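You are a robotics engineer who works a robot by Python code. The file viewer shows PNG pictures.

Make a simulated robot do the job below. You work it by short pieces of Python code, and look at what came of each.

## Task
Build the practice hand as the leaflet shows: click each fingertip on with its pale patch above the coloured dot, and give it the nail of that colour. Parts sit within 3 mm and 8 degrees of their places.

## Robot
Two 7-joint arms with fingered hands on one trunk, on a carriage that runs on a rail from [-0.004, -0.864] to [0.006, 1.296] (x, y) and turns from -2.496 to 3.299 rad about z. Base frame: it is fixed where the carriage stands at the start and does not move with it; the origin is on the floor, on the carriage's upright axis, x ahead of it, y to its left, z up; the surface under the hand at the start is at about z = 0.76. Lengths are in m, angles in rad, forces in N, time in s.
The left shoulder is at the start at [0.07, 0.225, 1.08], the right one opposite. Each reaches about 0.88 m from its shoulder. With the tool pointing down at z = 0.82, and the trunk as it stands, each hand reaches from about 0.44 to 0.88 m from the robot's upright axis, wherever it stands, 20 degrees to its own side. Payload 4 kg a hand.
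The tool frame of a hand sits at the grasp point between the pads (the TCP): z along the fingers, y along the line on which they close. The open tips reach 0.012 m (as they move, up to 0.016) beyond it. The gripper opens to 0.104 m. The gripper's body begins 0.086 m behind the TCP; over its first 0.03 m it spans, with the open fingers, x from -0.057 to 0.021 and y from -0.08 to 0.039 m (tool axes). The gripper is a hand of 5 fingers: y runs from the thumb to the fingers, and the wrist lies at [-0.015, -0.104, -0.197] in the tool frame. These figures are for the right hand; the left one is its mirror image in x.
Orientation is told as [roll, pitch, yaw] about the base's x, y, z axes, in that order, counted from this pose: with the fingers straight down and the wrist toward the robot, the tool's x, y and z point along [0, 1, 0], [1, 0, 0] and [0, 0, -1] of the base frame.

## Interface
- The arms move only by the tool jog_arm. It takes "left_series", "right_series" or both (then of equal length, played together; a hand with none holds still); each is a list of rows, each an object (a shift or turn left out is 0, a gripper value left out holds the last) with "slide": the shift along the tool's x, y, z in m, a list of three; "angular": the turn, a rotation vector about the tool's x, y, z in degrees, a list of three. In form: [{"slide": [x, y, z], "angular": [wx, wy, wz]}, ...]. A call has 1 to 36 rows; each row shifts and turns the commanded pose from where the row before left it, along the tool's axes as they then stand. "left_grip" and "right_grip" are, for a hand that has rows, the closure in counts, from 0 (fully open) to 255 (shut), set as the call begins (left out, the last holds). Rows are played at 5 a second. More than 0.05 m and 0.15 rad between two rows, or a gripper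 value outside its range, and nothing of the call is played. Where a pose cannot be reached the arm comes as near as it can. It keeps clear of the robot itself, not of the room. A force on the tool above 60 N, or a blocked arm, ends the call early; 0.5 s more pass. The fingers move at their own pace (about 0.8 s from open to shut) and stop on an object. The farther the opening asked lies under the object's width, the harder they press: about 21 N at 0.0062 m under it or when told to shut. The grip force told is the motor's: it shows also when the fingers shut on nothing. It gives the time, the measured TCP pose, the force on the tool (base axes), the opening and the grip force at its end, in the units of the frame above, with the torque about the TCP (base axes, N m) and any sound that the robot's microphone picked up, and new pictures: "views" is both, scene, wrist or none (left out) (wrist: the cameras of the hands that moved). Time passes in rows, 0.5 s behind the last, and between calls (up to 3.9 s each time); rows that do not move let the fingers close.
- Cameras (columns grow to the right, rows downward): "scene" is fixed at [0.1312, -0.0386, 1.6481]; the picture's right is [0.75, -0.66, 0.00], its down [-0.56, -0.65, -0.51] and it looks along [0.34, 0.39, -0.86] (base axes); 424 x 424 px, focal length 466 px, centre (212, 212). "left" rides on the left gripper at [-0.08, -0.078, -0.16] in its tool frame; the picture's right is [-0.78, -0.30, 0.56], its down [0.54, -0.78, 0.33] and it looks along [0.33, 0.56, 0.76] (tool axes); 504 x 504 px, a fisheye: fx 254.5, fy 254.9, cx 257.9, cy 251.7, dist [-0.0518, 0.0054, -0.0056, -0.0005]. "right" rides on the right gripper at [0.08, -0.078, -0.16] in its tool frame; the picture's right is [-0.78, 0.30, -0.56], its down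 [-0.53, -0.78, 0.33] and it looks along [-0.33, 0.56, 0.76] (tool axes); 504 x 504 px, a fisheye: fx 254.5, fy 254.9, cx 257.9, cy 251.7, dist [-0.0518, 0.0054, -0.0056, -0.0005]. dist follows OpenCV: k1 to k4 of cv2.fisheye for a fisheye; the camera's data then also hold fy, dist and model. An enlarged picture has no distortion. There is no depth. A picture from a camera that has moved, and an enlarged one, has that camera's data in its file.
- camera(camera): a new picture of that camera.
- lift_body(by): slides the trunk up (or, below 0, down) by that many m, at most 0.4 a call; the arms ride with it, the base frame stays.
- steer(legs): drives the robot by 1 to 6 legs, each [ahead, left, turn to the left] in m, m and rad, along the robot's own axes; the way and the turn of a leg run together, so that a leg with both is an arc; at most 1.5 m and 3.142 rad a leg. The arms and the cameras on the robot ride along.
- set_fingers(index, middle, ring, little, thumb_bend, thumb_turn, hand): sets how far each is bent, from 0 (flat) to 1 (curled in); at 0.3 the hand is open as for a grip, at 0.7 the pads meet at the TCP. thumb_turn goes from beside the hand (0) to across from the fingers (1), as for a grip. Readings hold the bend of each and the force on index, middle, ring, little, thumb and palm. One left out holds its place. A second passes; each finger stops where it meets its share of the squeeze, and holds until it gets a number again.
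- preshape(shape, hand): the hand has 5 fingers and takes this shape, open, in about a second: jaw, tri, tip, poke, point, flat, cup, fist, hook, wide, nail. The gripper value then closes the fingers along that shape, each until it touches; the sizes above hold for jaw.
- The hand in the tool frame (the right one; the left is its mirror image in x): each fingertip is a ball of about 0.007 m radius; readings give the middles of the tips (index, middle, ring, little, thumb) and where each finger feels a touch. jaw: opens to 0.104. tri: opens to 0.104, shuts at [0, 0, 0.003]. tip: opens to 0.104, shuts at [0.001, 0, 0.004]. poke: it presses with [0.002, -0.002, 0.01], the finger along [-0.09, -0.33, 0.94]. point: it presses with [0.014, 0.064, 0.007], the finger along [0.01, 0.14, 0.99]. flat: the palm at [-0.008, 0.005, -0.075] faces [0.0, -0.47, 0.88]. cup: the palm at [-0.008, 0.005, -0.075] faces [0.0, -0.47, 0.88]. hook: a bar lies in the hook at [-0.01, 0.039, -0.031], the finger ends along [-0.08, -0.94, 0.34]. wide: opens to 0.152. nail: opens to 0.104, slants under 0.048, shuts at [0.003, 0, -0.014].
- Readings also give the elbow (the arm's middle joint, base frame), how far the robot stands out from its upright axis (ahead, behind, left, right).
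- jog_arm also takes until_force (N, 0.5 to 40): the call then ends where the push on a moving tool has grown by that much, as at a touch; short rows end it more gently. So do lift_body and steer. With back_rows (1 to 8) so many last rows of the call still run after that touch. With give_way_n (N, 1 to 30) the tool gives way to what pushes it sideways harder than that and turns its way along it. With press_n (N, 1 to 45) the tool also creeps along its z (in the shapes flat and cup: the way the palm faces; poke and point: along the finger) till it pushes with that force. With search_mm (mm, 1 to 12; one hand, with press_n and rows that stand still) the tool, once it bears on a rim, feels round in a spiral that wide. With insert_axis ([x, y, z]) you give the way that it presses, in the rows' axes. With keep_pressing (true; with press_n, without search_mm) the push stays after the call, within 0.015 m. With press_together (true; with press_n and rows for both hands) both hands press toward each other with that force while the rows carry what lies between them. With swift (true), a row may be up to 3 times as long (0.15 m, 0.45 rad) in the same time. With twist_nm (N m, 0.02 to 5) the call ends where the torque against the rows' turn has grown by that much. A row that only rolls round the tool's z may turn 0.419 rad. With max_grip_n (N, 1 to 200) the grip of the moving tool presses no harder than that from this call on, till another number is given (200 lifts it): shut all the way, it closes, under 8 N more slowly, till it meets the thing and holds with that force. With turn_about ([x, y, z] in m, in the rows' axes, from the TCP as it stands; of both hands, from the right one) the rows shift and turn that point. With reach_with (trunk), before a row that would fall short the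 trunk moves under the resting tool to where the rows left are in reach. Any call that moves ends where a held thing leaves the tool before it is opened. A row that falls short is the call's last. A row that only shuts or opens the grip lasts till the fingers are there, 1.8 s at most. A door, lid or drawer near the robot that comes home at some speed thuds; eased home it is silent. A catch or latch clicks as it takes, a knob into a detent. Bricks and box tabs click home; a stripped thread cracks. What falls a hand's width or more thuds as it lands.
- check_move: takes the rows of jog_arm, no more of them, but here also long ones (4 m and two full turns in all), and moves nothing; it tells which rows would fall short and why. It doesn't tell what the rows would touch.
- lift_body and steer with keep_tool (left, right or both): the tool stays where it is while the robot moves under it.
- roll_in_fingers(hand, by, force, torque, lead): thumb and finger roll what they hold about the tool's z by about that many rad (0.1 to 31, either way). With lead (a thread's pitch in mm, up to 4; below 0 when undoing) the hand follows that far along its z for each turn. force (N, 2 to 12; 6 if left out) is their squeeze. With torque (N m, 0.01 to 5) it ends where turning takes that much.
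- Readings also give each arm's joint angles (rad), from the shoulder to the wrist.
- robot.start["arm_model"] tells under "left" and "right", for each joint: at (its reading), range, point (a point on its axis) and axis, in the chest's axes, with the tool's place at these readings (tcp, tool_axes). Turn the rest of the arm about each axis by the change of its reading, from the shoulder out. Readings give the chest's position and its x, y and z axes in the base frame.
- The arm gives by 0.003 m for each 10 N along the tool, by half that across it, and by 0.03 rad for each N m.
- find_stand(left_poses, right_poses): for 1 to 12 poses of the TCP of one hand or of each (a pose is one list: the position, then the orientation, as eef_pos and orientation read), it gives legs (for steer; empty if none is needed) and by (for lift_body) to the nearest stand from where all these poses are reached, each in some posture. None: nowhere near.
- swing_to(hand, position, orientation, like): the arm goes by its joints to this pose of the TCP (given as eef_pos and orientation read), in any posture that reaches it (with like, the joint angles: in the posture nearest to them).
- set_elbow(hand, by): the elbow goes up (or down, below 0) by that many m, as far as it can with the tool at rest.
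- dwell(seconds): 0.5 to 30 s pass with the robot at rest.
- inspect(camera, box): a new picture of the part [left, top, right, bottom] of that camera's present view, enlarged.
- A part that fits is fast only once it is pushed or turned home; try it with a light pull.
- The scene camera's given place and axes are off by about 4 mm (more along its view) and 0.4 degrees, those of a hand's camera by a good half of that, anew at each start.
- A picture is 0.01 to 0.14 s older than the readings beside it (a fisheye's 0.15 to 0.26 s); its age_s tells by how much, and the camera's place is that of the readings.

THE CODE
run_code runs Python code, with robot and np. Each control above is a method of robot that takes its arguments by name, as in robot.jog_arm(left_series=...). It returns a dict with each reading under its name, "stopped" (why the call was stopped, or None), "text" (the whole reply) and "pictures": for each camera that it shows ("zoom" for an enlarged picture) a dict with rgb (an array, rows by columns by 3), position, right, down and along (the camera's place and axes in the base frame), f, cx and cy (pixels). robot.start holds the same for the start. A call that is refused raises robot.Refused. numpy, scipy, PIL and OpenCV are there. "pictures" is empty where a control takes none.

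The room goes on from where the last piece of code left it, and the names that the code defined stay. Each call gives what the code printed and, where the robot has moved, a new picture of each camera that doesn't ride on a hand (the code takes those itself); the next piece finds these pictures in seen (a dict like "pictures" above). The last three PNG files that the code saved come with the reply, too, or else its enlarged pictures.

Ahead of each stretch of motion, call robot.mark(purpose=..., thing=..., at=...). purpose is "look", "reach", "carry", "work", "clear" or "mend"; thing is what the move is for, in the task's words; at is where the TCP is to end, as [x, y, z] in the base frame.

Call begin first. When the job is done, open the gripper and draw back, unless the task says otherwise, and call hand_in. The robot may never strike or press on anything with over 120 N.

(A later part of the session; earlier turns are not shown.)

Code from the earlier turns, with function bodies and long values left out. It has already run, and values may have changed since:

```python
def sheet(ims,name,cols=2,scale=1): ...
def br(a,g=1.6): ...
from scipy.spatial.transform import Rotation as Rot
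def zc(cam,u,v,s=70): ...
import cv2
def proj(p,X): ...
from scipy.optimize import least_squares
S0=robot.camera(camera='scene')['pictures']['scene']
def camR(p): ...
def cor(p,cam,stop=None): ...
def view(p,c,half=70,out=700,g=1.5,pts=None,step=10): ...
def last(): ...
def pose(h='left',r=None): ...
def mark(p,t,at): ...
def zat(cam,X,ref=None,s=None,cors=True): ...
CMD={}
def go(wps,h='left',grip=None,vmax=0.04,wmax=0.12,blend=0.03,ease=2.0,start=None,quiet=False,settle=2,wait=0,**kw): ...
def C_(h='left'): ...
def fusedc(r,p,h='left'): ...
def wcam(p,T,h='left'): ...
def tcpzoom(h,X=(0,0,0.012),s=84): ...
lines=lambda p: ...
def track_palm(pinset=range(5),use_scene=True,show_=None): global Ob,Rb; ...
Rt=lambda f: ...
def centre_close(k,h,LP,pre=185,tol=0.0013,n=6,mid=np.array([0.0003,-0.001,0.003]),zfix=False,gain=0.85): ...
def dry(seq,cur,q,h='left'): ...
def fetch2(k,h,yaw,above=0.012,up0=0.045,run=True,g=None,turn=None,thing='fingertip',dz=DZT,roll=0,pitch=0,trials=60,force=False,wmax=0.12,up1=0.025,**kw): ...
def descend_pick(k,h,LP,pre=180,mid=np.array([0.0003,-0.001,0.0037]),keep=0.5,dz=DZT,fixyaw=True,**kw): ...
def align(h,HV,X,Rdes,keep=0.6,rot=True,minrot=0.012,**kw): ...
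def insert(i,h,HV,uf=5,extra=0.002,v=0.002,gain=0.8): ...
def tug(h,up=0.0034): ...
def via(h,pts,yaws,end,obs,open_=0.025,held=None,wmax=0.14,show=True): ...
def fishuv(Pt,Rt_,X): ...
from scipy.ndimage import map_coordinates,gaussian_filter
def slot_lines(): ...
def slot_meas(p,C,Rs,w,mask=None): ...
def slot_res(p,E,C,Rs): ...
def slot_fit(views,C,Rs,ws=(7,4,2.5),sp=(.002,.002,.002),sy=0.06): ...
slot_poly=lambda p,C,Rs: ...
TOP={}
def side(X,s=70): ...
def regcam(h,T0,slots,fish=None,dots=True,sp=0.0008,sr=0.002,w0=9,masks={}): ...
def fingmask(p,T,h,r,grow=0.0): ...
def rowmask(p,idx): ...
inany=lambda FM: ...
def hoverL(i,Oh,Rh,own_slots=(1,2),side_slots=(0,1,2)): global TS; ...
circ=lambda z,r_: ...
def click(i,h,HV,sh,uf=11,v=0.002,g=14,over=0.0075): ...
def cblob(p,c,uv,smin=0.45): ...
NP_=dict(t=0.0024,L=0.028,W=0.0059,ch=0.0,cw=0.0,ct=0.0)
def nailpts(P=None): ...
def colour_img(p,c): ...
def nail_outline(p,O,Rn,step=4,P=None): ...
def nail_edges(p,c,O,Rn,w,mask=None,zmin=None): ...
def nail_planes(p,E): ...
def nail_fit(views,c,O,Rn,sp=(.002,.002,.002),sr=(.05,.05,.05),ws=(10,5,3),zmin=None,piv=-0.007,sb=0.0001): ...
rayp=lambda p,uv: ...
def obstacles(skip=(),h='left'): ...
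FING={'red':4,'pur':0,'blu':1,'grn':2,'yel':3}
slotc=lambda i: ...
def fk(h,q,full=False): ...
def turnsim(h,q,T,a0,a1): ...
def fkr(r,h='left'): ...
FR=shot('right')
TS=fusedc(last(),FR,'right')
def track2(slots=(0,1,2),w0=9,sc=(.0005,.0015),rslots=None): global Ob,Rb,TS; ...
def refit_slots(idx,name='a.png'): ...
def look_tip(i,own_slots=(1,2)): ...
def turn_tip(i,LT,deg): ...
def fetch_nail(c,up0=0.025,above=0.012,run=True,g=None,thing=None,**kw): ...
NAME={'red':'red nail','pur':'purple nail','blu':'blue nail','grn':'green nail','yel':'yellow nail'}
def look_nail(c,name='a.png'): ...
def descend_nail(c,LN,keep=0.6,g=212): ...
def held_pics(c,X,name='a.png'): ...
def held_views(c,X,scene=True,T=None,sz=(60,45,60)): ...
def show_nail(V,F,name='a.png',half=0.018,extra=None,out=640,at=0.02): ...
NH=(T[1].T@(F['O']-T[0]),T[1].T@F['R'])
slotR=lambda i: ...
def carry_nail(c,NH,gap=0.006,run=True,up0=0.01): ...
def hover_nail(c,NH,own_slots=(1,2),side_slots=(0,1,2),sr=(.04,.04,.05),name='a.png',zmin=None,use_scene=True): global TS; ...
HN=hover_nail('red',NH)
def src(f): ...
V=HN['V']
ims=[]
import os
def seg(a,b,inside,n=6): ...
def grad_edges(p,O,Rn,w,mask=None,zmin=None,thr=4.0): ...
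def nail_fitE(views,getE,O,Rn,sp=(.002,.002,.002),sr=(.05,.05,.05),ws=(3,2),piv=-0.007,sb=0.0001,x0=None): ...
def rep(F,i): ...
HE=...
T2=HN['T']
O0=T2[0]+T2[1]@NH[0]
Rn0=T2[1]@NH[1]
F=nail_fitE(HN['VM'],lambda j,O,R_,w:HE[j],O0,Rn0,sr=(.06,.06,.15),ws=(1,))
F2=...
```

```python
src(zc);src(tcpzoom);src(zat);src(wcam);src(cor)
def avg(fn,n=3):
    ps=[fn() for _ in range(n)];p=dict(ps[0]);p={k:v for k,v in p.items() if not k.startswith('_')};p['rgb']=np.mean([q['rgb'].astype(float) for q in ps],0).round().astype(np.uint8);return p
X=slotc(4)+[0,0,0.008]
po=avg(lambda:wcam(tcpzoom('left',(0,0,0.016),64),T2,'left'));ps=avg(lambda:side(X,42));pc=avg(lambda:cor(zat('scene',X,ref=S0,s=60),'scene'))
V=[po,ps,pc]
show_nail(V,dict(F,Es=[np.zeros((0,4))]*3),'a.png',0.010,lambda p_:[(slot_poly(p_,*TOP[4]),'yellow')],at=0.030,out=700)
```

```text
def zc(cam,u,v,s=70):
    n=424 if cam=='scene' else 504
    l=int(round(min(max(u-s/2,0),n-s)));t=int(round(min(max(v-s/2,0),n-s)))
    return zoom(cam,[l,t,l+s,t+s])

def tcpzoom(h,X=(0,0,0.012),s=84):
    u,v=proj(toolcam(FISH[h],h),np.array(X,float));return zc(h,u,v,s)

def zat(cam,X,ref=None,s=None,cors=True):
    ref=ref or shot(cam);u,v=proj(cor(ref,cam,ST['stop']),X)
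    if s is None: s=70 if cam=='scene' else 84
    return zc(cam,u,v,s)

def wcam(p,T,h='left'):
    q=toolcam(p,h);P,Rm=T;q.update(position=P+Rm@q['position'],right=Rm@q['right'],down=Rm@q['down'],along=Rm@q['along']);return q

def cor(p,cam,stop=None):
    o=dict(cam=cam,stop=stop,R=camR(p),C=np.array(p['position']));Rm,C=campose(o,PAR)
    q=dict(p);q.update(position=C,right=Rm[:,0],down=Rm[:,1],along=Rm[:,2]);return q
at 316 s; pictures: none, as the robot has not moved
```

View /workdir/runs/start0/a.png

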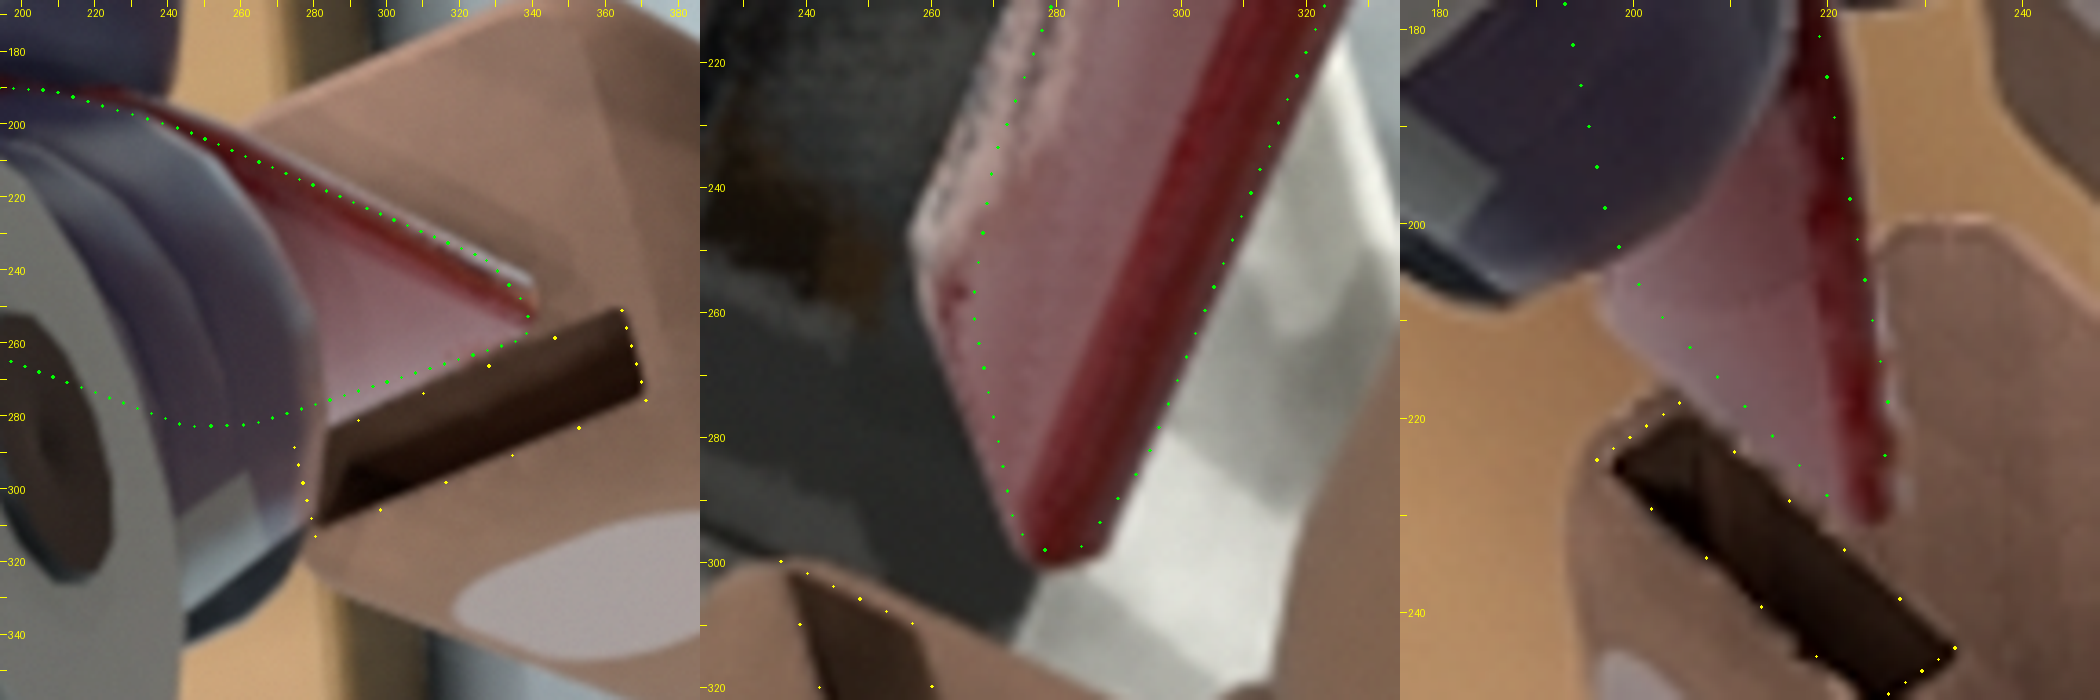

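```python
HE=[np.r_[seg((257.1,198.9),(339.4,242.2),(300,250)),seg((339.4,256.5),(284.5,281.7),(300,250)),seg((340.7,245.5),(341.6,253.8),(300,250),2)],
    np.r_[seg((256.3,247.1),(270.7,210.3),(285,250)),seg((257.4,254),(274.2,298.8),(285,250)),seg((279,301.4),(287.8,298.5),(285,250),2),seg((288.9,297.2),(325.7,210.8),(285,250))],
    np.r_[seg((197.6,210.1),(222.8,230.5),(213,205)),seg((228,222.3),(222.1,181.1),(213,205)),seg((196.3,206.3),(196.9,209.4),(213,205),1)]]
def nailpts2(P):
    W=P['W'];prof=[(0,0.0013,.55),(0.002,0.00335,.75),(0.006,0.0052,.95),(0.012,W,1.),(P['L']-P['ch'],W,1.),(P['L'],W-P['cw'],1-2*P['ct']/P['t'])]
    o=[]
    for d,w_,s in prof:
        t=P['t']*s/2;e=min(P.get('e',0.0003),t*.8)
        for sy in(-1,1):
            for sx in(-1,1): o+=[(sx*t,sy*(w_-e),-d),(sx*(t-e),sy*w_,-d)]
    return np.array(o)
Ns=[nail_planes(p,E) for p,E in zip(V,HE)];G0=O0-Rn0[:,2]*0.007
def un(x):
    R_=Rn0@Rot.from_rotvec(x[3:6]).as_matrix();return G0+x[:3]+R_[:,2]*0.007,R_,dict(t=0.0023+x[6],W=0.0059+x[7],L=0.032+x[8],ch=0.001,cw=x[9],ct=x[10],e=0.0003)
def rr(x): O_,R_,P=un(x);return [N@(O_-p['position'])+(N@R_@nailpts2(P).T).max(1) for N,p in zip(Ns,V)]
f=lambda x:np.r_[np.concatenate(rr(x))/0.0002,x[:3]/[.002,.002,.0007],x[3:6]/[.04,.04,.2],x[6:]/[.0003,.0005,.002,.0003,.0003]]
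s=least_squares(f,np.zeros(11),x_scale=1e-3);O_,R_,P=un(s.x);print({k:round(v*1e3,2) for k,v in P.items()},[np.round(e*1e3,2).tolist() for e in rr(s.x)])
print('sd',np.round(np.sqrt(np.diag(np.linalg.inv(s.jac.T@s.jac)))*1e3,2))
B=O_-R_[:,2]*P['L'];print(np.round(slotR(4).T@(B-slotc(4))*1e3,2),np.round(np.degrees(Rot.from_matrix(slotR(4).T@R_).as_rotvec()),1),'top vs prior',np.round((O_-O0)*1e3,2))
```

```text
{'t': np.float64(2.15), 'W': np.float64(5.94), 'L': np.float64(28.83), 'ch': 1.0, 'cw': np.float64(0.41), 'ct': np.float64(0.4), 'e': 0.3} [[0.03, 0.03, 0.03, 0.03, 0.03, 0.03, 0.13, 0.13, 0.13, 0.13, 0.13, 0.13, 0.02, 0.02], [-0.02, -0.02, -0.02, -0.02, -0.02, -0.02, -0.12, -0.12, -0.12, -0.12, -0.12, -0.12, 0.14, 0.14, 0.11, 0.11, 0.11, 0.11, 0.11, 0.11], [-0.0, -0.0, -0.0, -0.0, -0.0, -0.0, -0.17, -0.17, -0.17, -0.17, -0.17, -0.17, 0.07]]
sd [ 0.3   0.87  0.66 35.02 21.44 54.76  0.17  0.43  0.73  0.2   0.19]
[-1.   -1.88  9.2 ] [-0.2 -0.3 -0. ] top vs prior [-1.53 -1.6   0.46]
at 316 s; pictures: none, as the robot has not moved
```

```python
NP_.update(t=0.0022,W=0.00595,L=0.029,ch=0.001,cw=0.0004,ct=0.0004)
def nail_fitL(V,HE,O0,Rn0,sp=(.002,.002,.0007),sr=(.03,.03,.1),sg=0.0002):
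    Ns=[nail_planes(p,E) for p,E in zip(V,HE)];G0=O0-Rn0[:,2]*0.007;PN=nailpts()
    def un(x): R_=Rn0@Rot.from_rotvec(x[3:6]).as_matrix();return G0+x[:3]+R_[:,2]*0.007,R_
    def rr(x): O_,R_=un(x);return [N@(O_-p['position'])+(N@R_@PN.T).max(1,initial=-1) for N,p in zip(Ns,V)]
    s=least_squares(lambda x:np.r_[np.concatenate(rr(x))/sg,x[:3]/sp,x[3:6]/sr],np.zeros(6),x_scale=1e-3);x=s.x
    return dict(O=un(x)[0],R=un(x)[1],Es=HE,sd=np.sqrt(np.diag(np.linalg.inv(s.jac.T@s.jac))),b=np.zeros(len(V)),x=x,rms=[round(float(np.sqrt((e**2).mean()))*1e3,2) if len(e) else None for e in rr(x)])
F=nail_fitL(V,HE,O0,Rn0);B,d,rv=rep(F,4)
NH=(T2[1].T@(F['O']-T2[0]),T2[1].T@F['R']);print(np.round(NH[0]*1e3,2),np.round(NH[1],3))
HV=dict(Ow=B,Rw=F['R'],T=T2)
show_nail(V,F,'b.png',0.010,lambda p_:[(slot_poly(p_,*TOP[4]),'yellow')],at=0.027,out=700)
mark('carry',NAME['red'],pose('left')[0]+[0.001,0.0018,-0.019])
r=align('left',HV,slotc(4)+[0,0,0.0022],slotR(4),keep=0.7,rot=False)
```

```text
bottom - slot mm [-0.97 -1.82  9.14] turn vs slot [-0.7 -0.1 -0.1] [0.09, 0.11, 0.11] [14, 20, 13] sd [ 0.2  0.6  0.2 26.8 15.4 20.6] b [0. 0. 0.]
[-0.52 -1.1  -3.  ] [[-0.118  0.993  0.001]
 [ 0.992  0.117  0.036]
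 [ 0.035  0.006 -0.999]]
shift [ 0.92  1.85 -6.94] turn [0. 0. 0.] err [ 1.3  0.7 -0.3]
t 316.4 stop None pos [0.4422, 0.4922, 0.956] ori [-0.013, -0.037, 0.14] F [0.2, 1.1, -0.4] T [0.01, 0.0, 0.0] w 0.0 8.3
  ff [7.1, 0.0, 0.0, 0.1, 7.1, 0.1] bend [0.7, 1.0, 1.0, 1.0, 0.7, 1.0] q [1.698, 0.709, -1.662, 2.194, 0.976, -1.33, 1.389] elbow [0.174, 0.7744, 1.1663] chest 1.1349
  tips [[-0.0025, 0.005, 0.0038], [0.0093, -0.0028, -0.0586], [0.0245, -0.0042, -0.066], [0.0377, -0.0064, -0.0701], [-0.0019, -0.0061, 0.0019]]
   left_mean force [0.22, 0.07, -0.09]
   left_touch [[-0.0016, 0.0008, 0.0034], None, None, None, [-0.0012, -0.0014, 0.0035]]
  err mm [0.47 0.95 0.86] deg [-0.08  0.05 -0.16]
at 316 s; pictures: scene
```

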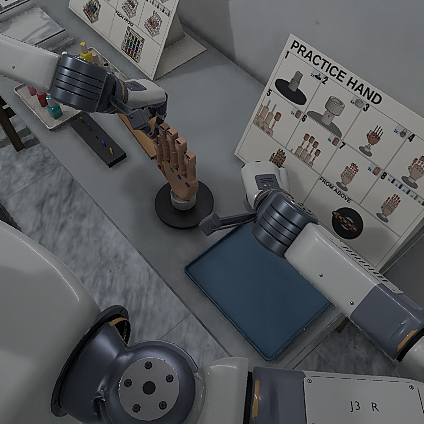

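```python
def hover_views(c,own_slots,side_slots,reg=True):
    global TS
    i=FING[c];X=slotc(i)+[0,0,0.004];pic=avg(lambda:tcpzoom('left',(0,0,0.018),64),2);T2=fusedc(last(),pic,'left')
    if reg:
        T2,_=regcam('left',T2,own_slots);TS,_=regcam('right',TS,side_slots,FR)
    V=[wcam(pic,T2,'left'),avg(lambda:side(X,44),2),avg(lambda:cor(zat('scene',X,ref=S0,s=60),'scene'),2)]
    return T2,V
def showH(V,F,i,name='a.png',half=0.010,out=700):
    X=slotc(i)+[0,0,0.003]
    sheet([view(p_,proj(p_,X),int(half*p_['f']/np.linalg.norm(X-p_['position'])),out,pts=[(nail_outline(p_,F['O'],F['R'])[:,:2],'lime'),(slot_poly(p_,*TOP[i]),'yellow')]+([(F['Es'][j][:,:2],'cyan')] if 'Es' in F else [])) for j,p_ in enumerate(V)],name,len(V),1)
T2,V=hover_views('red',(1,2),(0,1,2))
F=dict(O=T2[0]+T2[1]@NH[0],R=T2[1]@NH[1]);B=F['O']-F['R'][:,2]*NP_['L'];print(np.round((B-slotc(4))*1e3,2))
showH(V,F,4)
```

```text
left reg [-0.1 -0.3 -0.5  1.8  0.2  0.1] slots {1: (24, 0.03), 2: (24, 0.03)} dots {'pur': [-0.1, -0.0], 'blu': [-0.1, 0.1], 'grn': [-0.2, 0.0], 'yel': [0.0, -0.1], 'red': [-0.0, 0.1]}
right reg [-0.1  0.2  0.3  0.4  0.   0. ] slots {0: (24, 0.03), 1: (24, 0.05), 2: (24, 0.08)} dots {'pur': [0.0, -0.2], 'blu': [0.1, -0.1], 'grn': [-0.0, 0.0], 'yel': [0.2, 0.1], 'red': [-0.2, 0.0]}
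[0.41 1.   2.15]
at 316 s; pictures: none, as the robot has not moved
```

View /workdir/runs/start0/a.png

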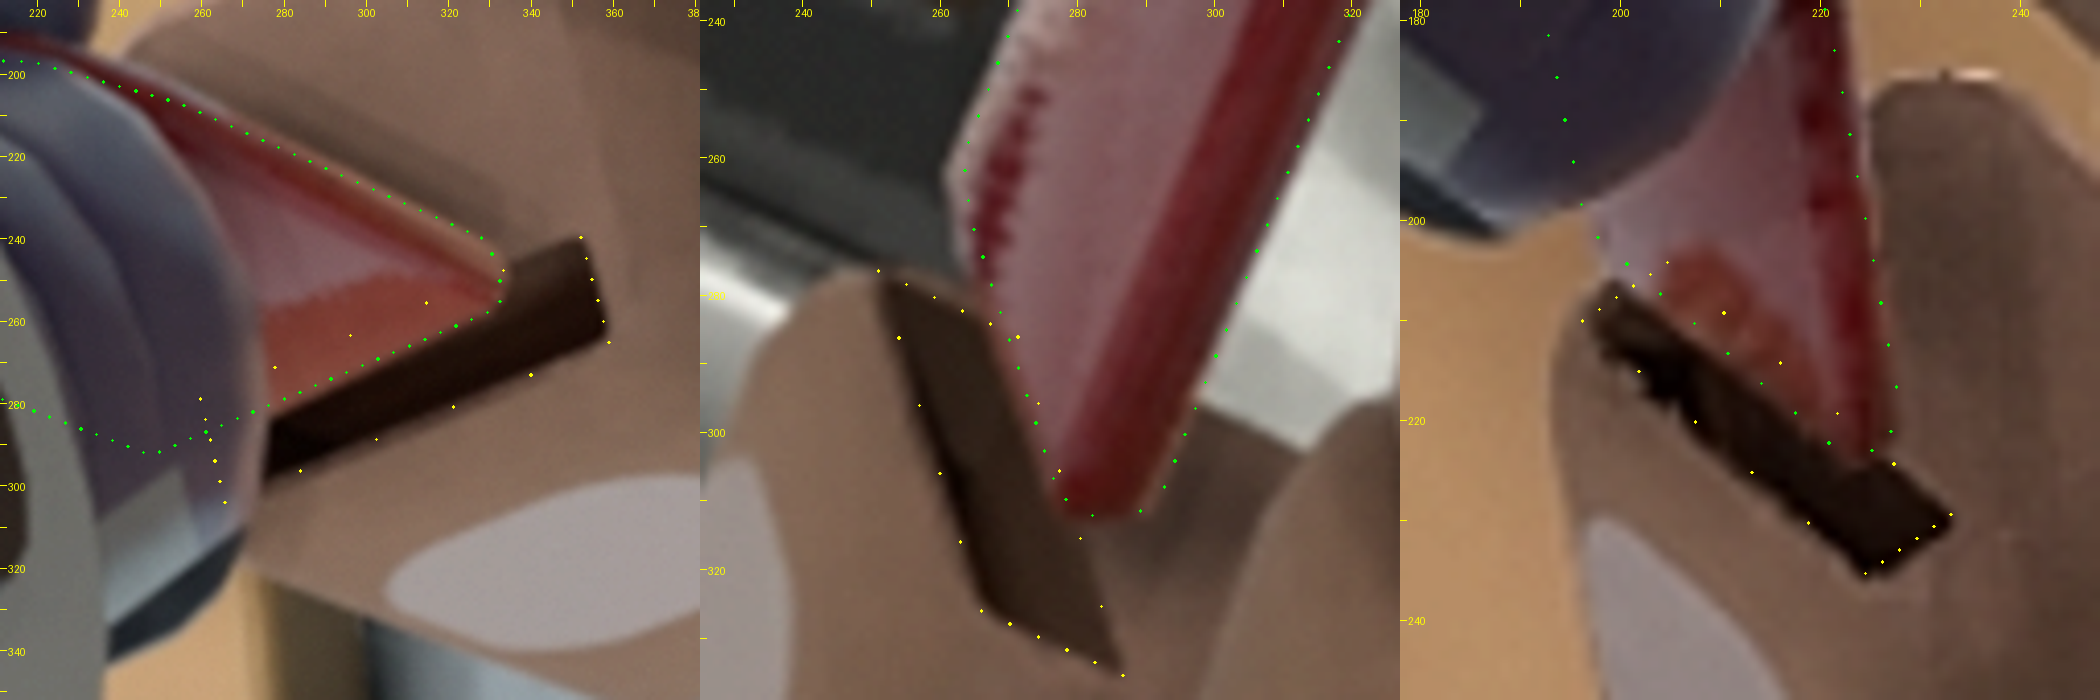

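```python
E0=grad_edges(V[0],F['O'],F['R'],3,lambda uv:not(uv[0]>278 and uv[1]>248))
HE=[E0,np.r_[seg((260.7,261),(269.5,237.7),(285,270),4),seg((262.2,271.3),(277.5,310.6),(285,270)),seg((281.9,312.8),(289.9,311.6),(285,270),2),seg((292.1,308.4),(321.2,238.5),(285,270))],
    np.r_[seg((200.5,206.5),(223,224.5),(213,200)),seg((227.7,219),(223,183),(213,200))]]
# own long edge carried over from the last picture (nail is rigid in the hand)
pold=wcam(po,(np.zeros(3),np.eye(3)),'left') if False else po
def carry_edges(pa,Ta,E,pb,Tb):
    o=[]
    for e in E:
        q=[]
        for uv in(e[:2],e[:2]+e[2:4]):
            d=camR(pa)@np.r_[(uv[0]-pa['cx'])/pa['f'],(uv[1]-pa['cy'])/pa['f'],1];d=Tb[1]@Ta[1].T@d;q.append(proj(pb,pb['position']+d))
        n=q[1]-q[0];o.append((*q[0],*(n/np.linalg.norm(n))))
    return np.array(o)
Eo=carry_edges(po,HN['T'],np.r_[seg((257.1,198.9),(339.4,242.2),(300,250)),seg((340.7,245.5),(341.6,253.8),(300,250),2)],V[0],T2)
HE[0]=np.r_[E0[::2],Eo]
F1=nail_fitL(V,HE,F['O'],F['R'],sp=(.001,.001,.0005),sr=(.02,.02,.03));B,d,rv=rep(F1,4);print(np.round((B-slotc(4))*1e3,2))
showH(V,F1,4)
```

```text
bottom - slot mm [0.28 0.91 2.22] turn vs slot [-0.8 -0.3  0.1] [0.08, 0.02, 0.02] [19, 18, 12] sd [ 0.2  0.4  0.2 17.5  7.8 10.2] b [0. 0. 0.]
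[0.26 0.92 2.22]
at 316 s; pictures: none, as the robot has not moved
```

View /workdir/runs/start0/a.png

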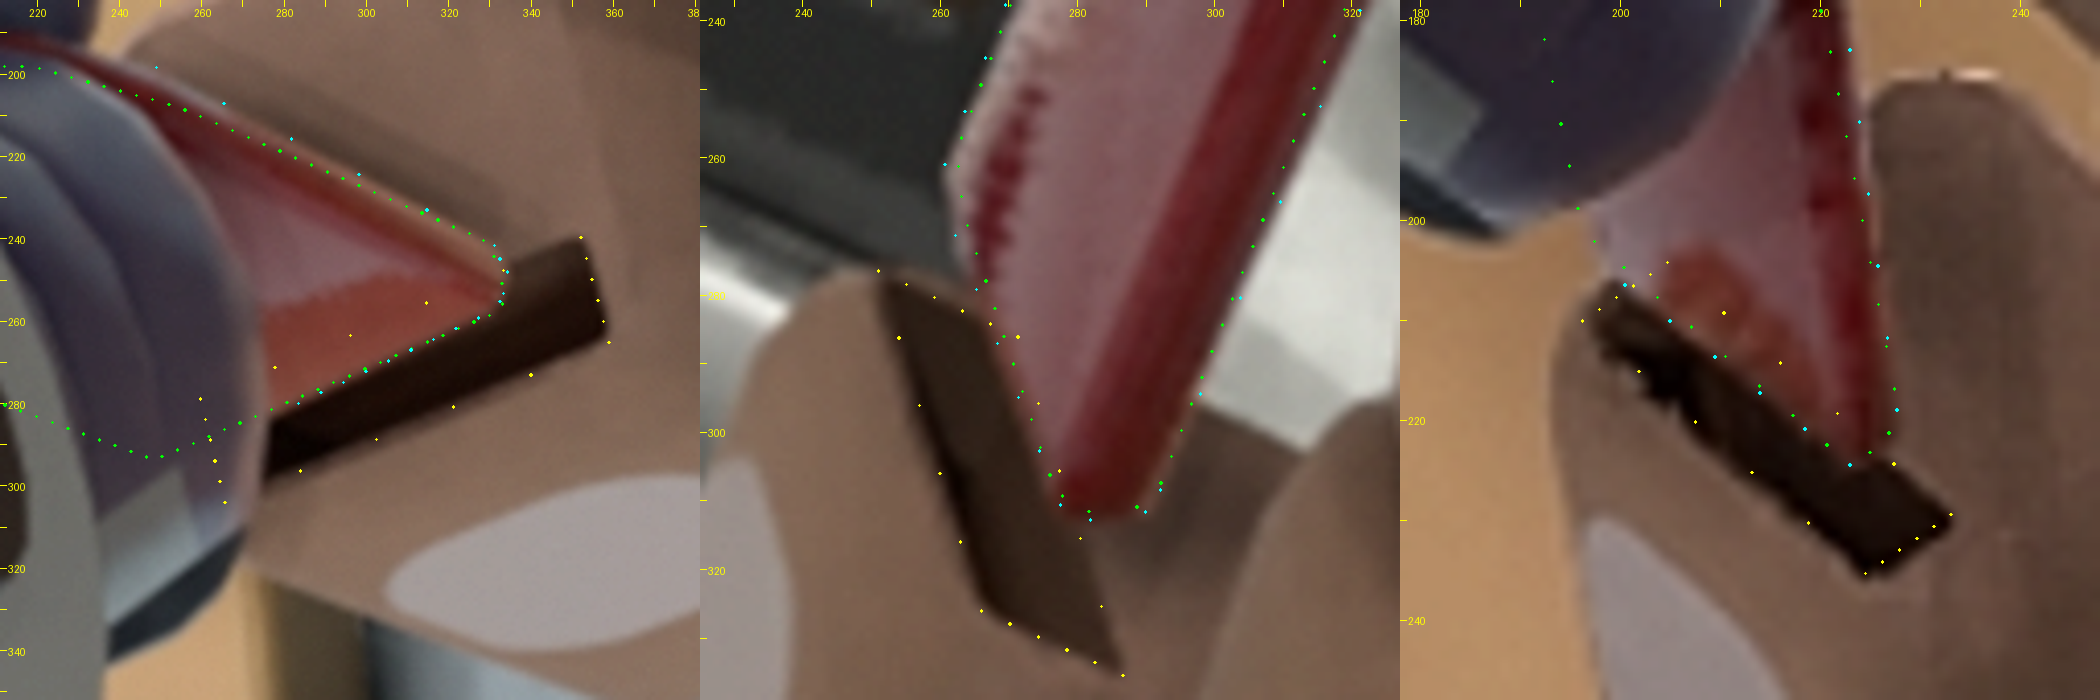

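```python
NH=(T2[1].T@(F1['O']-T2[0]),T2[1].T@F1['R']);Pa=pose('left')[0].copy()
def nudge(dmm,h='left',v=0.002,**kw):
    Cc=C_(h);P0=pose(h)[0].copy();r=go([(Cc[0]+np.array(dmm)*1e-3,Cc[1])],h,vmax=v,blend=0,ease=0.01,settle=kw.pop('settle',3),quiet=True,**kw)
    print('moved',np.round((pose(h)[0]-P0)*1e3,2),'err',np.round((pose(h)[0]-Cc[0]-np.array(dmm)*1e-3)*1e3,2),'F',r.get(h+'_mean force',r.get(h+'_force')),'stop',r['stopped'],'heard',r.get('heard'),'ff',np.round(r[h+'_finger_forces'],1).tolist() if h+'_finger_forces' in r else '');return r
print([k for k in last()])
mark('work',NAME['red'],Pa+[0,-0.0008,-0.012])
r=nudge((-0.1,-0.9,-1.7))
```

```text
['stopped', 'text', 'time', 'left_eef_pos', 'left_orientation', 'left_contact_force', 'left_mean force', 'left_wrist_torque', 'left_gripper_width', 'left_gripper_force', 'left_shape', 'left_bend', 'left_finger forces', 'left_fingertips', 'left_touch', 'left_joint angles', 'left_elbow', 'right_eef_pos', 'right_orientation', 'right_contact_force', 'right_mean force', 'right_wrist_torque', 'right_gripper_width', 'right_gripper_force', 'right_shape', 'right_bend', 'right_finger forces', 'right_fingertips', 'right_joint angles', 'right_elbow', "left joints allow a turn about the tool's z of", 'trunk travel left (down, up)', 'robot x, y, heading', 'stands out', 'chest position', 'chest axes', 'pictures']
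moved [-1.3 -2.  -3. ] err [-0.73 -0.15 -0.44] F [-0.22, 0.11, -0.11] stop None heard None ff
at 317 s; pictures: scene
```

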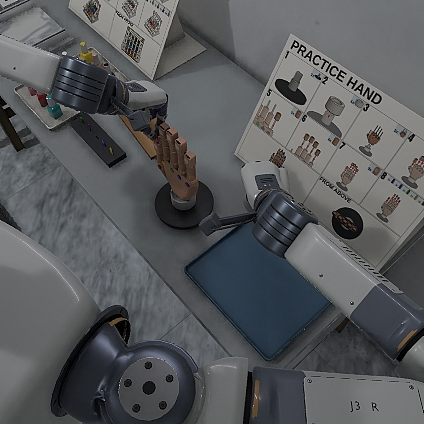

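```python
T2,V=hover_views('red',(1,2),(0,1,2))
F=dict(O=T2[0]+T2[1]@NH[0],R=T2[1]@NH[1]);B=F['O']-F['R'][:,2]*NP_['L'];print(np.round((B-slotc(4))*1e3,2),last()['left_fingertips'])
showH(V,F,4,half=0.009)
```

```text
left reg [ 0.7 -0.1 -0.2  1.6  0.3  0.4] slots {1: (24, 0.03), 2: (24, 0.03)} dots {'pur': [-0.1, 0.0], 'blu': [-0.1, 0.1], 'grn': [-0.1, -0.0], 'yel': [0.0, -0.0], 'red': [-0.1, 0.1]}
right reg [ 0.1 -0.1 -0.1 -0.1  0.2  0.1] slots {0: (24, 0.03), 1: (24, 0.05), 2: (24, 0.07)} dots {'pur': [0.0, -0.1], 'blu': [0.1, -0.0], 'grn': [-0.1, 0.1], 'yel': [0.2, 0.1], 'red': [-0.2, -0.0]}
[ 0.2  -0.59  0.09] [[-0.0025, 0.005, 0.0038], [0.0093, -0.0028, -0.0586], [0.0245, -0.0042, -0.066], [0.0377, -0.0064, -0.0701], [-0.0019, -0.0061, 0.0019]]
at 317 s; pictures: none, as the robot has not moved
```

View /workdir/runs/start0/a.png

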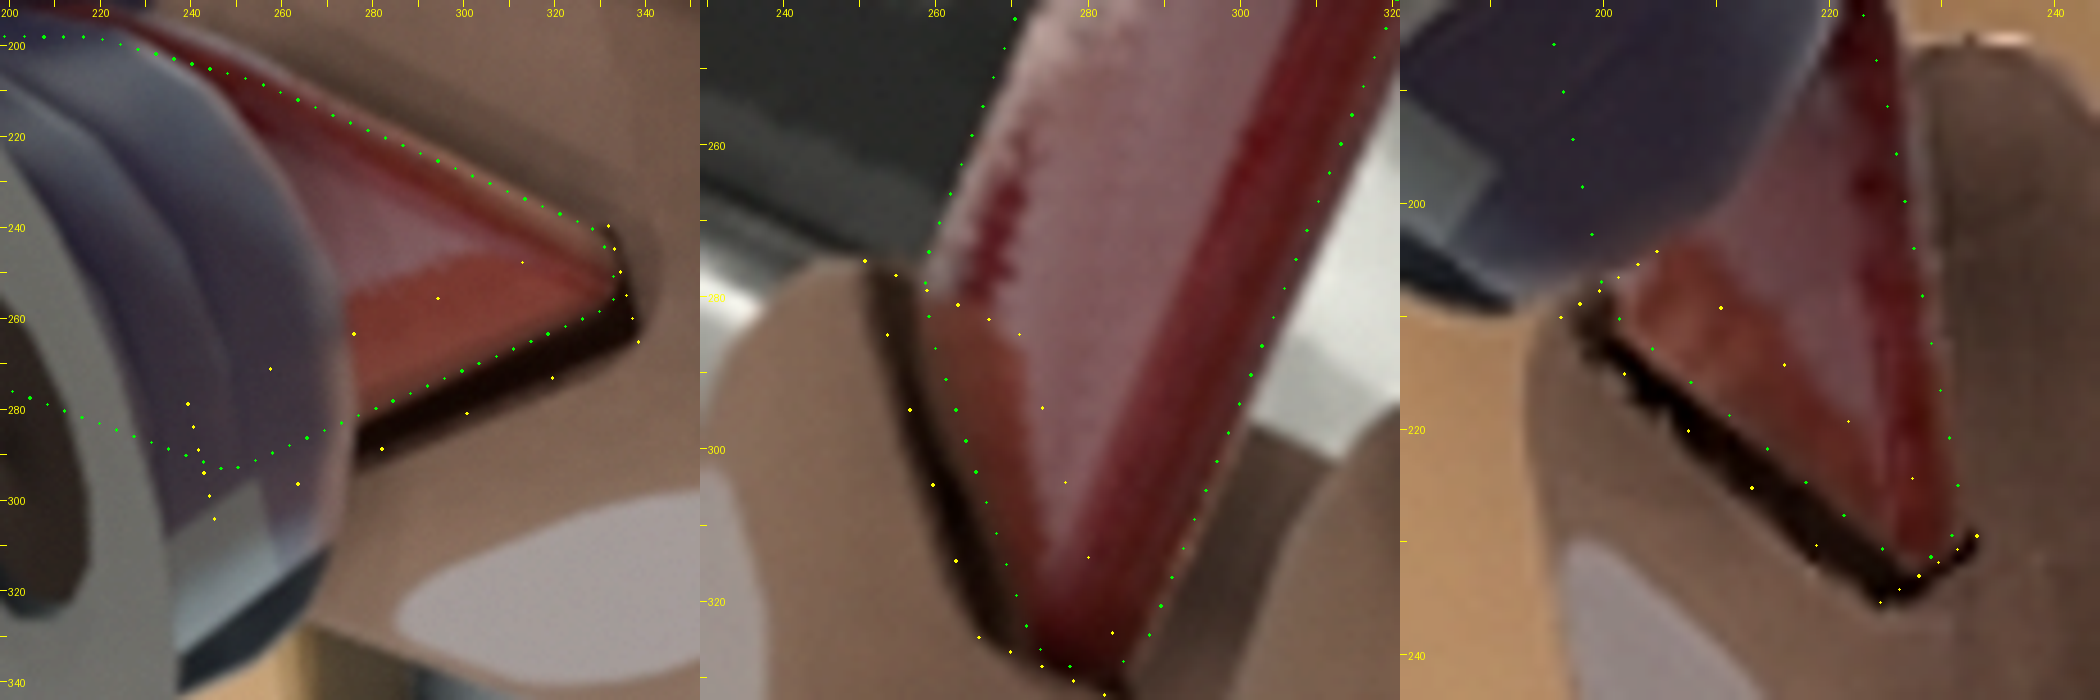

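```python
r=nudge((0,0.4,-6),v=0.0015,until_force=2.5)
print(r['text'][:1500])
```

```text
moved [ 0.4  0.7 -5. ] err [-0.33  0.15  0.56] F [0.27, 0.1, 0.3] stop None heard None ff 
time: 319.1
left_eef_pos: [0.4413, 0.4909, 0.948]
left_orientation: [-0.013, -0.037, 0.14]
left_contact_force: [-0.8, 1.0, -0.2]
left_mean force: [0.27, 0.1, 0.3]
left_wrist_torque: [0.02, -0.01, -0.03]
left_gripper_width: 0.0
left_gripper_force: 7.9
left_shape: tip
left_bend: [0.7, 1.0, 1.0, 1.0, 0.7, 1.0]
left_finger forces: [7.1, 0.0, 0.0, 0.0, 7.1, 0.0]
left_fingertips: [[-0.0025, 0.005, 0.0038], [0.0093, -0.0028, -0.0586], [0.0245, -0.0042, -0.066], [0.0377, -0.0064, -0.0701], [-0.0019, -0.0061, 0.0019]]
left_touch: [[-0.0004, 0.0006, 0.0038], -, -, -, [0.0001, -0.0008, 0.0026]]
left_joint angles: [1.681, 0.703, -1.67, 2.196, 0.953, -1.326, 1.4]
left_elbow: [0.1806, 0.772, 1.1619]
right_eef_pos: [0.489, 0.2705, 0.9211]
right_orientation: [0.007, -0.262, 0.954]
right_contact_force: [1.1, 0.2, -0.4]
right_mean force: [-0.09, -0.02, 0.28]
right_wrist_torque: [0.02, 0.01, 0.0]
right_gripper_width: 0.0358
right_gripper_force: 0.1
right_shape: tip
right_bend: [0.56, 0.93, 0.95, 0.96, 0.57, 1.0]
right_finger forces: [0.0, 0.0, 0.0, 0.0, 0.1, 0.0]
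right_fingertips: [[0.0002, 0.025, 0.0034], [-0.0094, -0.0044, -0.0478], [-0.0238, -0.0075, -0.0553], [-0.0368, -0.008, -0.0622], [-0.0005, -0.0257, 0.0032]]
right_joint angles: [1.559, 1.201, -1.754, 2.372, -2.393, 0.733, -2.227]
right_elbow: [0.3774, -0.1785, 1.1303]
left joints allow a turn about the tool's z of: [4.014, -1.745]
trunk travel left (down, up): [-0.632, 0.308]
robot x, y, heading: [0.0031, 0.2551, 0.34]
stands out: [0.
at 319 s; pictures: scene
```

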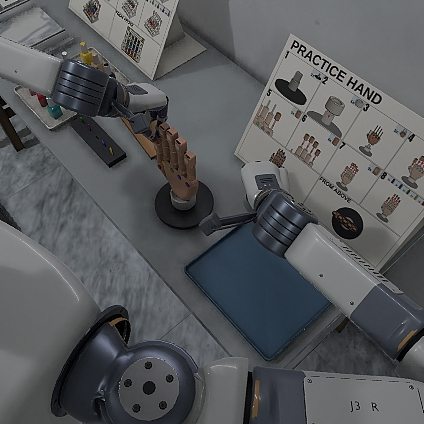

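```python
r=nudge((0,0,-7.5),v=0.0015,until_force=3)
print({k:r[k] for k in r if k.startswith('left_') and k[5:] in('eef_pos','contact_force','fingertips','finger forces','touch','wrist_torque')}, r['text'][-300:])
T2,V=hover_views('red',(1,2),(0,1,2))
F=dict(O=T2[0]+T2[1]@NH[0],R=T2[1]@NH[1]);B=F['O']-F['R'][:,2]*NP_['L'];print(np.round((B-slotc(4))*1e3,2))
showH(V,F,4,half=0.016)
```

```text
!! stopped in row 7 (left hand): the force on the tool changed by as much as was asked; the commanded pose now lies on the row's line, as far along as the tool got []
moved [-0.6 -0.8 -4.3] err [-0.93 -0.65  3.76] F None stop stopped in row 7 (left hand): the force on the tool changed by as much as was asked; the commanded pose now lies on the row's line, as far along as the tool got heard None ff 
{'left_eef_pos': [0.4407, 0.4901, 0.9437], 'left_contact_force': [-0.5, 0.0, 1.1], 'left_wrist_torque': [0.01, -0.04, 0.0], 'left_finger forces': [7.4, 0.0, 0.0, 0.1, 7.7, 0.0], 'left_fingertips': [[-0.0025, 0.005, 0.0038], [0.0093, -0.0028, -0.0586], [0.0245, -0.0042, -0.066], [0.0377, -0.0064, -0.0701], [-0.0019, -0.0061, 0.0019]], 'left_touch': [[-0.0007, 0.0006, 0.0039], None, None, None, [-0.001, -0.0009, 0.0031]]} 29, 1.304]
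chest position: [0.0013, 0.2551, 1.1349]
chest axes: [[0.9429, 0.3331, 0.0001], [-0.3331, 0.9429, 0.0], [-0.0001, -0.0001, 1.0]]
stopped in row 7 (left hand): the force on the tool changed by as much as was asked; the commanded pose now lies on the row's line, as far along as the tool got
left reg [ 0.9 -0.2 -0.3  3.4 -0.1  0.7] slots {1: (24, 0.04), 2: (24, 0.03)} dots {'pur': [-0.1, -0.0], 'blu': [-0.1, 0.1], 'grn': [-0.2, -0.0], 'yel': [-0.0, -0.0], 'red': [-0.1, 0.1]}
right reg [-0.1 -0.1 -0.4  1.8 -0.2  0.3] slots {0: (24, 0.04), 1: (24, 0.05), 2: (24, 0.08)} dots {'pur': [0.1, -0.2], 'blu': [0.1, -0.1], 'grn': [-0.1, 0.1], 'yel': [0.3, 0.0], 'red': [-0.2, -0.2]}
[ 0.58 -1.13 -9.83]
at 321 s; pictures: scene
```

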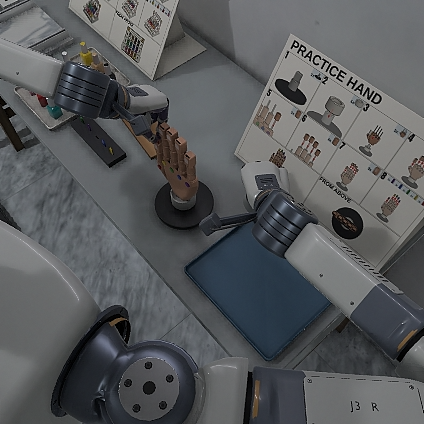

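View /workdir/runs/start0/a.png

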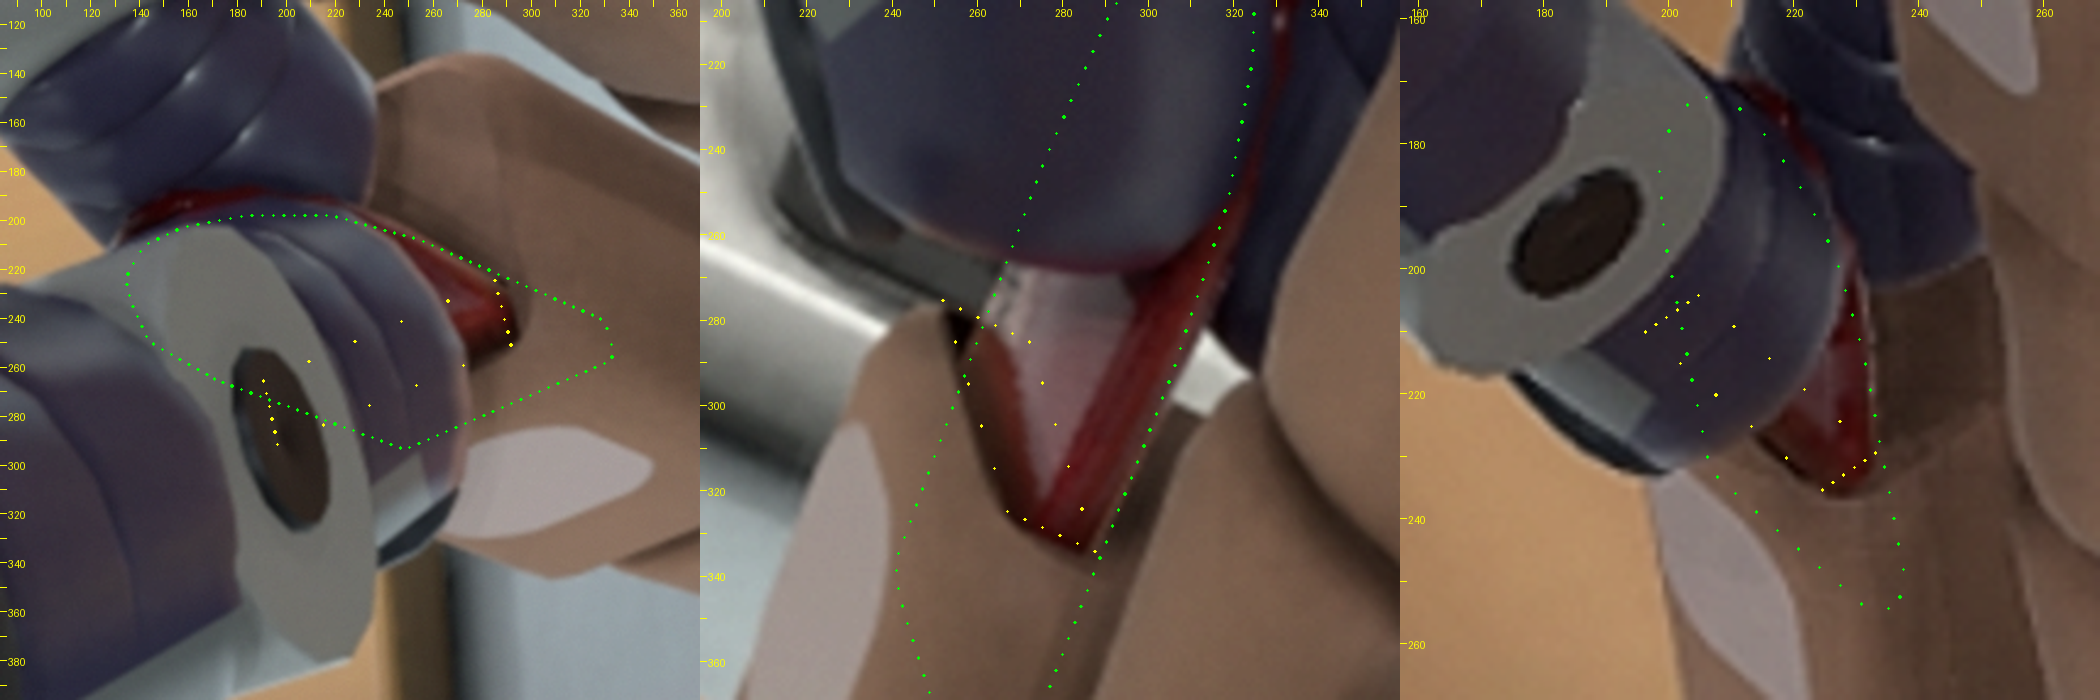

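```python
a=zc('scene',383,195,70);b=zc('scene',335,180,70);c_=zc('scene',345,215,70)
sheet([br(x['rgb'],1.4) for x in(a,b,c_)],'a.png',3,1.6)
```

```text
at 321 s; pictures: none, as the robot has not moved
```

View /workdir/runs/start0/a.png

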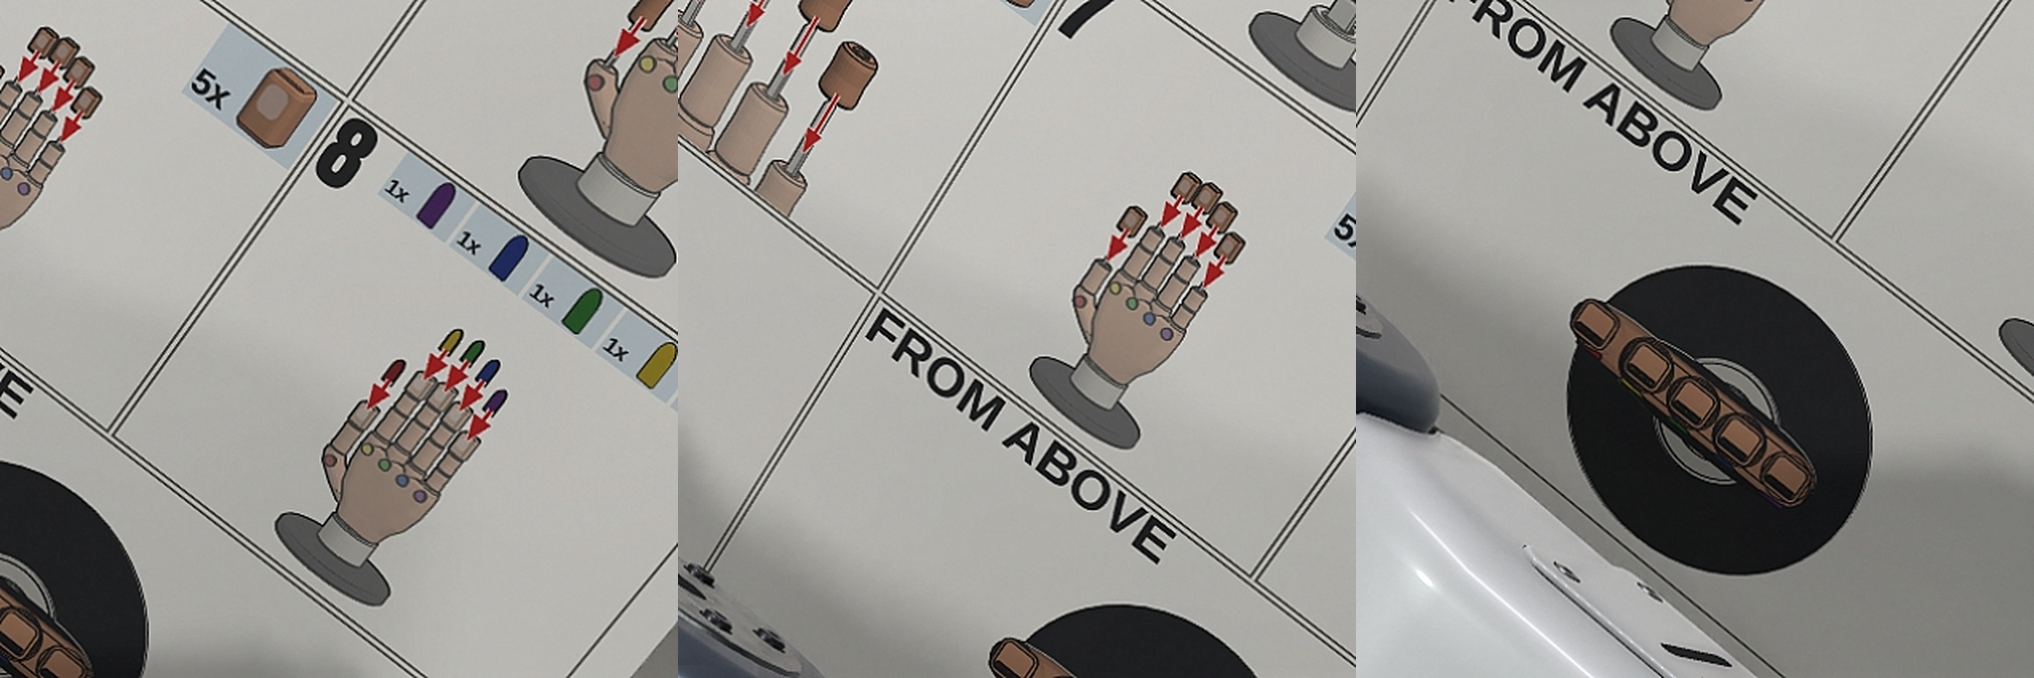

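```python
print(CMD['left'],np.round(C_('left')[0],4),pose('left')[0])
r=nudge((0,0.2,-4.0),v=0.0015,until_force=7)
print({k:r[k] for k in r if k.startswith('left_') and k[5:] in('eef_pos','contact_force','fingertips','finger forces','touch','wrist_torque')}, r['text'][-300:])
T2,V=hover_views('red',(1,2),(0,1,2),reg=False)
F=dict(O=T2[0]+T2[1]@NH[0],R=T2[1]@NH[1]);B=F['O']-F['R'][:,2]*NP_['L'];print(np.round((B-slotc(4))*1e3,2))
showH(V,F,4,half=0.016)
```

```text
None [0.4425 0.4902 0.9424] [0.4407 0.4901 0.9437]
moved [ 1.5 -0.6 -2.5] err [-0.29 -0.9   2.84] F [-0.28, 1.77, 6.34] stop None heard None ff 
{'left_eef_pos': [0.4422, 0.4895, 0.9412], 'left_contact_force': [-0.5, 0.7, 6.8], 'left_wrist_torque': [-0.01, 0.0, -0.02], 'left_finger forces': [7.9, 0.0, 0.1, 0.1, 8.7, 0.0], 'left_fingertips': [[-0.0025, 0.005, 0.0038], [0.0093, -0.0028, -0.0586], [0.0245, -0.0042, -0.066], [0.0377, -0.0064, -0.0701], [-0.0007, -0.0064, 0.002]], 'left_touch': [[-0.0006, 0.0006, 0.0042], None, None, None, [-0.0007, -0.001, 0.0039]]} n about the tool's z of: [4.014, -1.745]
trunk travel left (down, up): [-0.629, 0.311]
robot x, y, heading: [0.0031, 0.2551, 0.34]
stands out: [0.544, 0.571, 1.229, 1.304]
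chest position: [0.0005, 0.2564, 1.1352]
chest axes: [[0.9429, 0.3331, 0.0006], [-0.3331, 0.9429, -0.0002], [-0.0006, 0.0, 1.0]]
[  0.97  -1.34 -10.6 ]
at 322 s; pictures: scene
```

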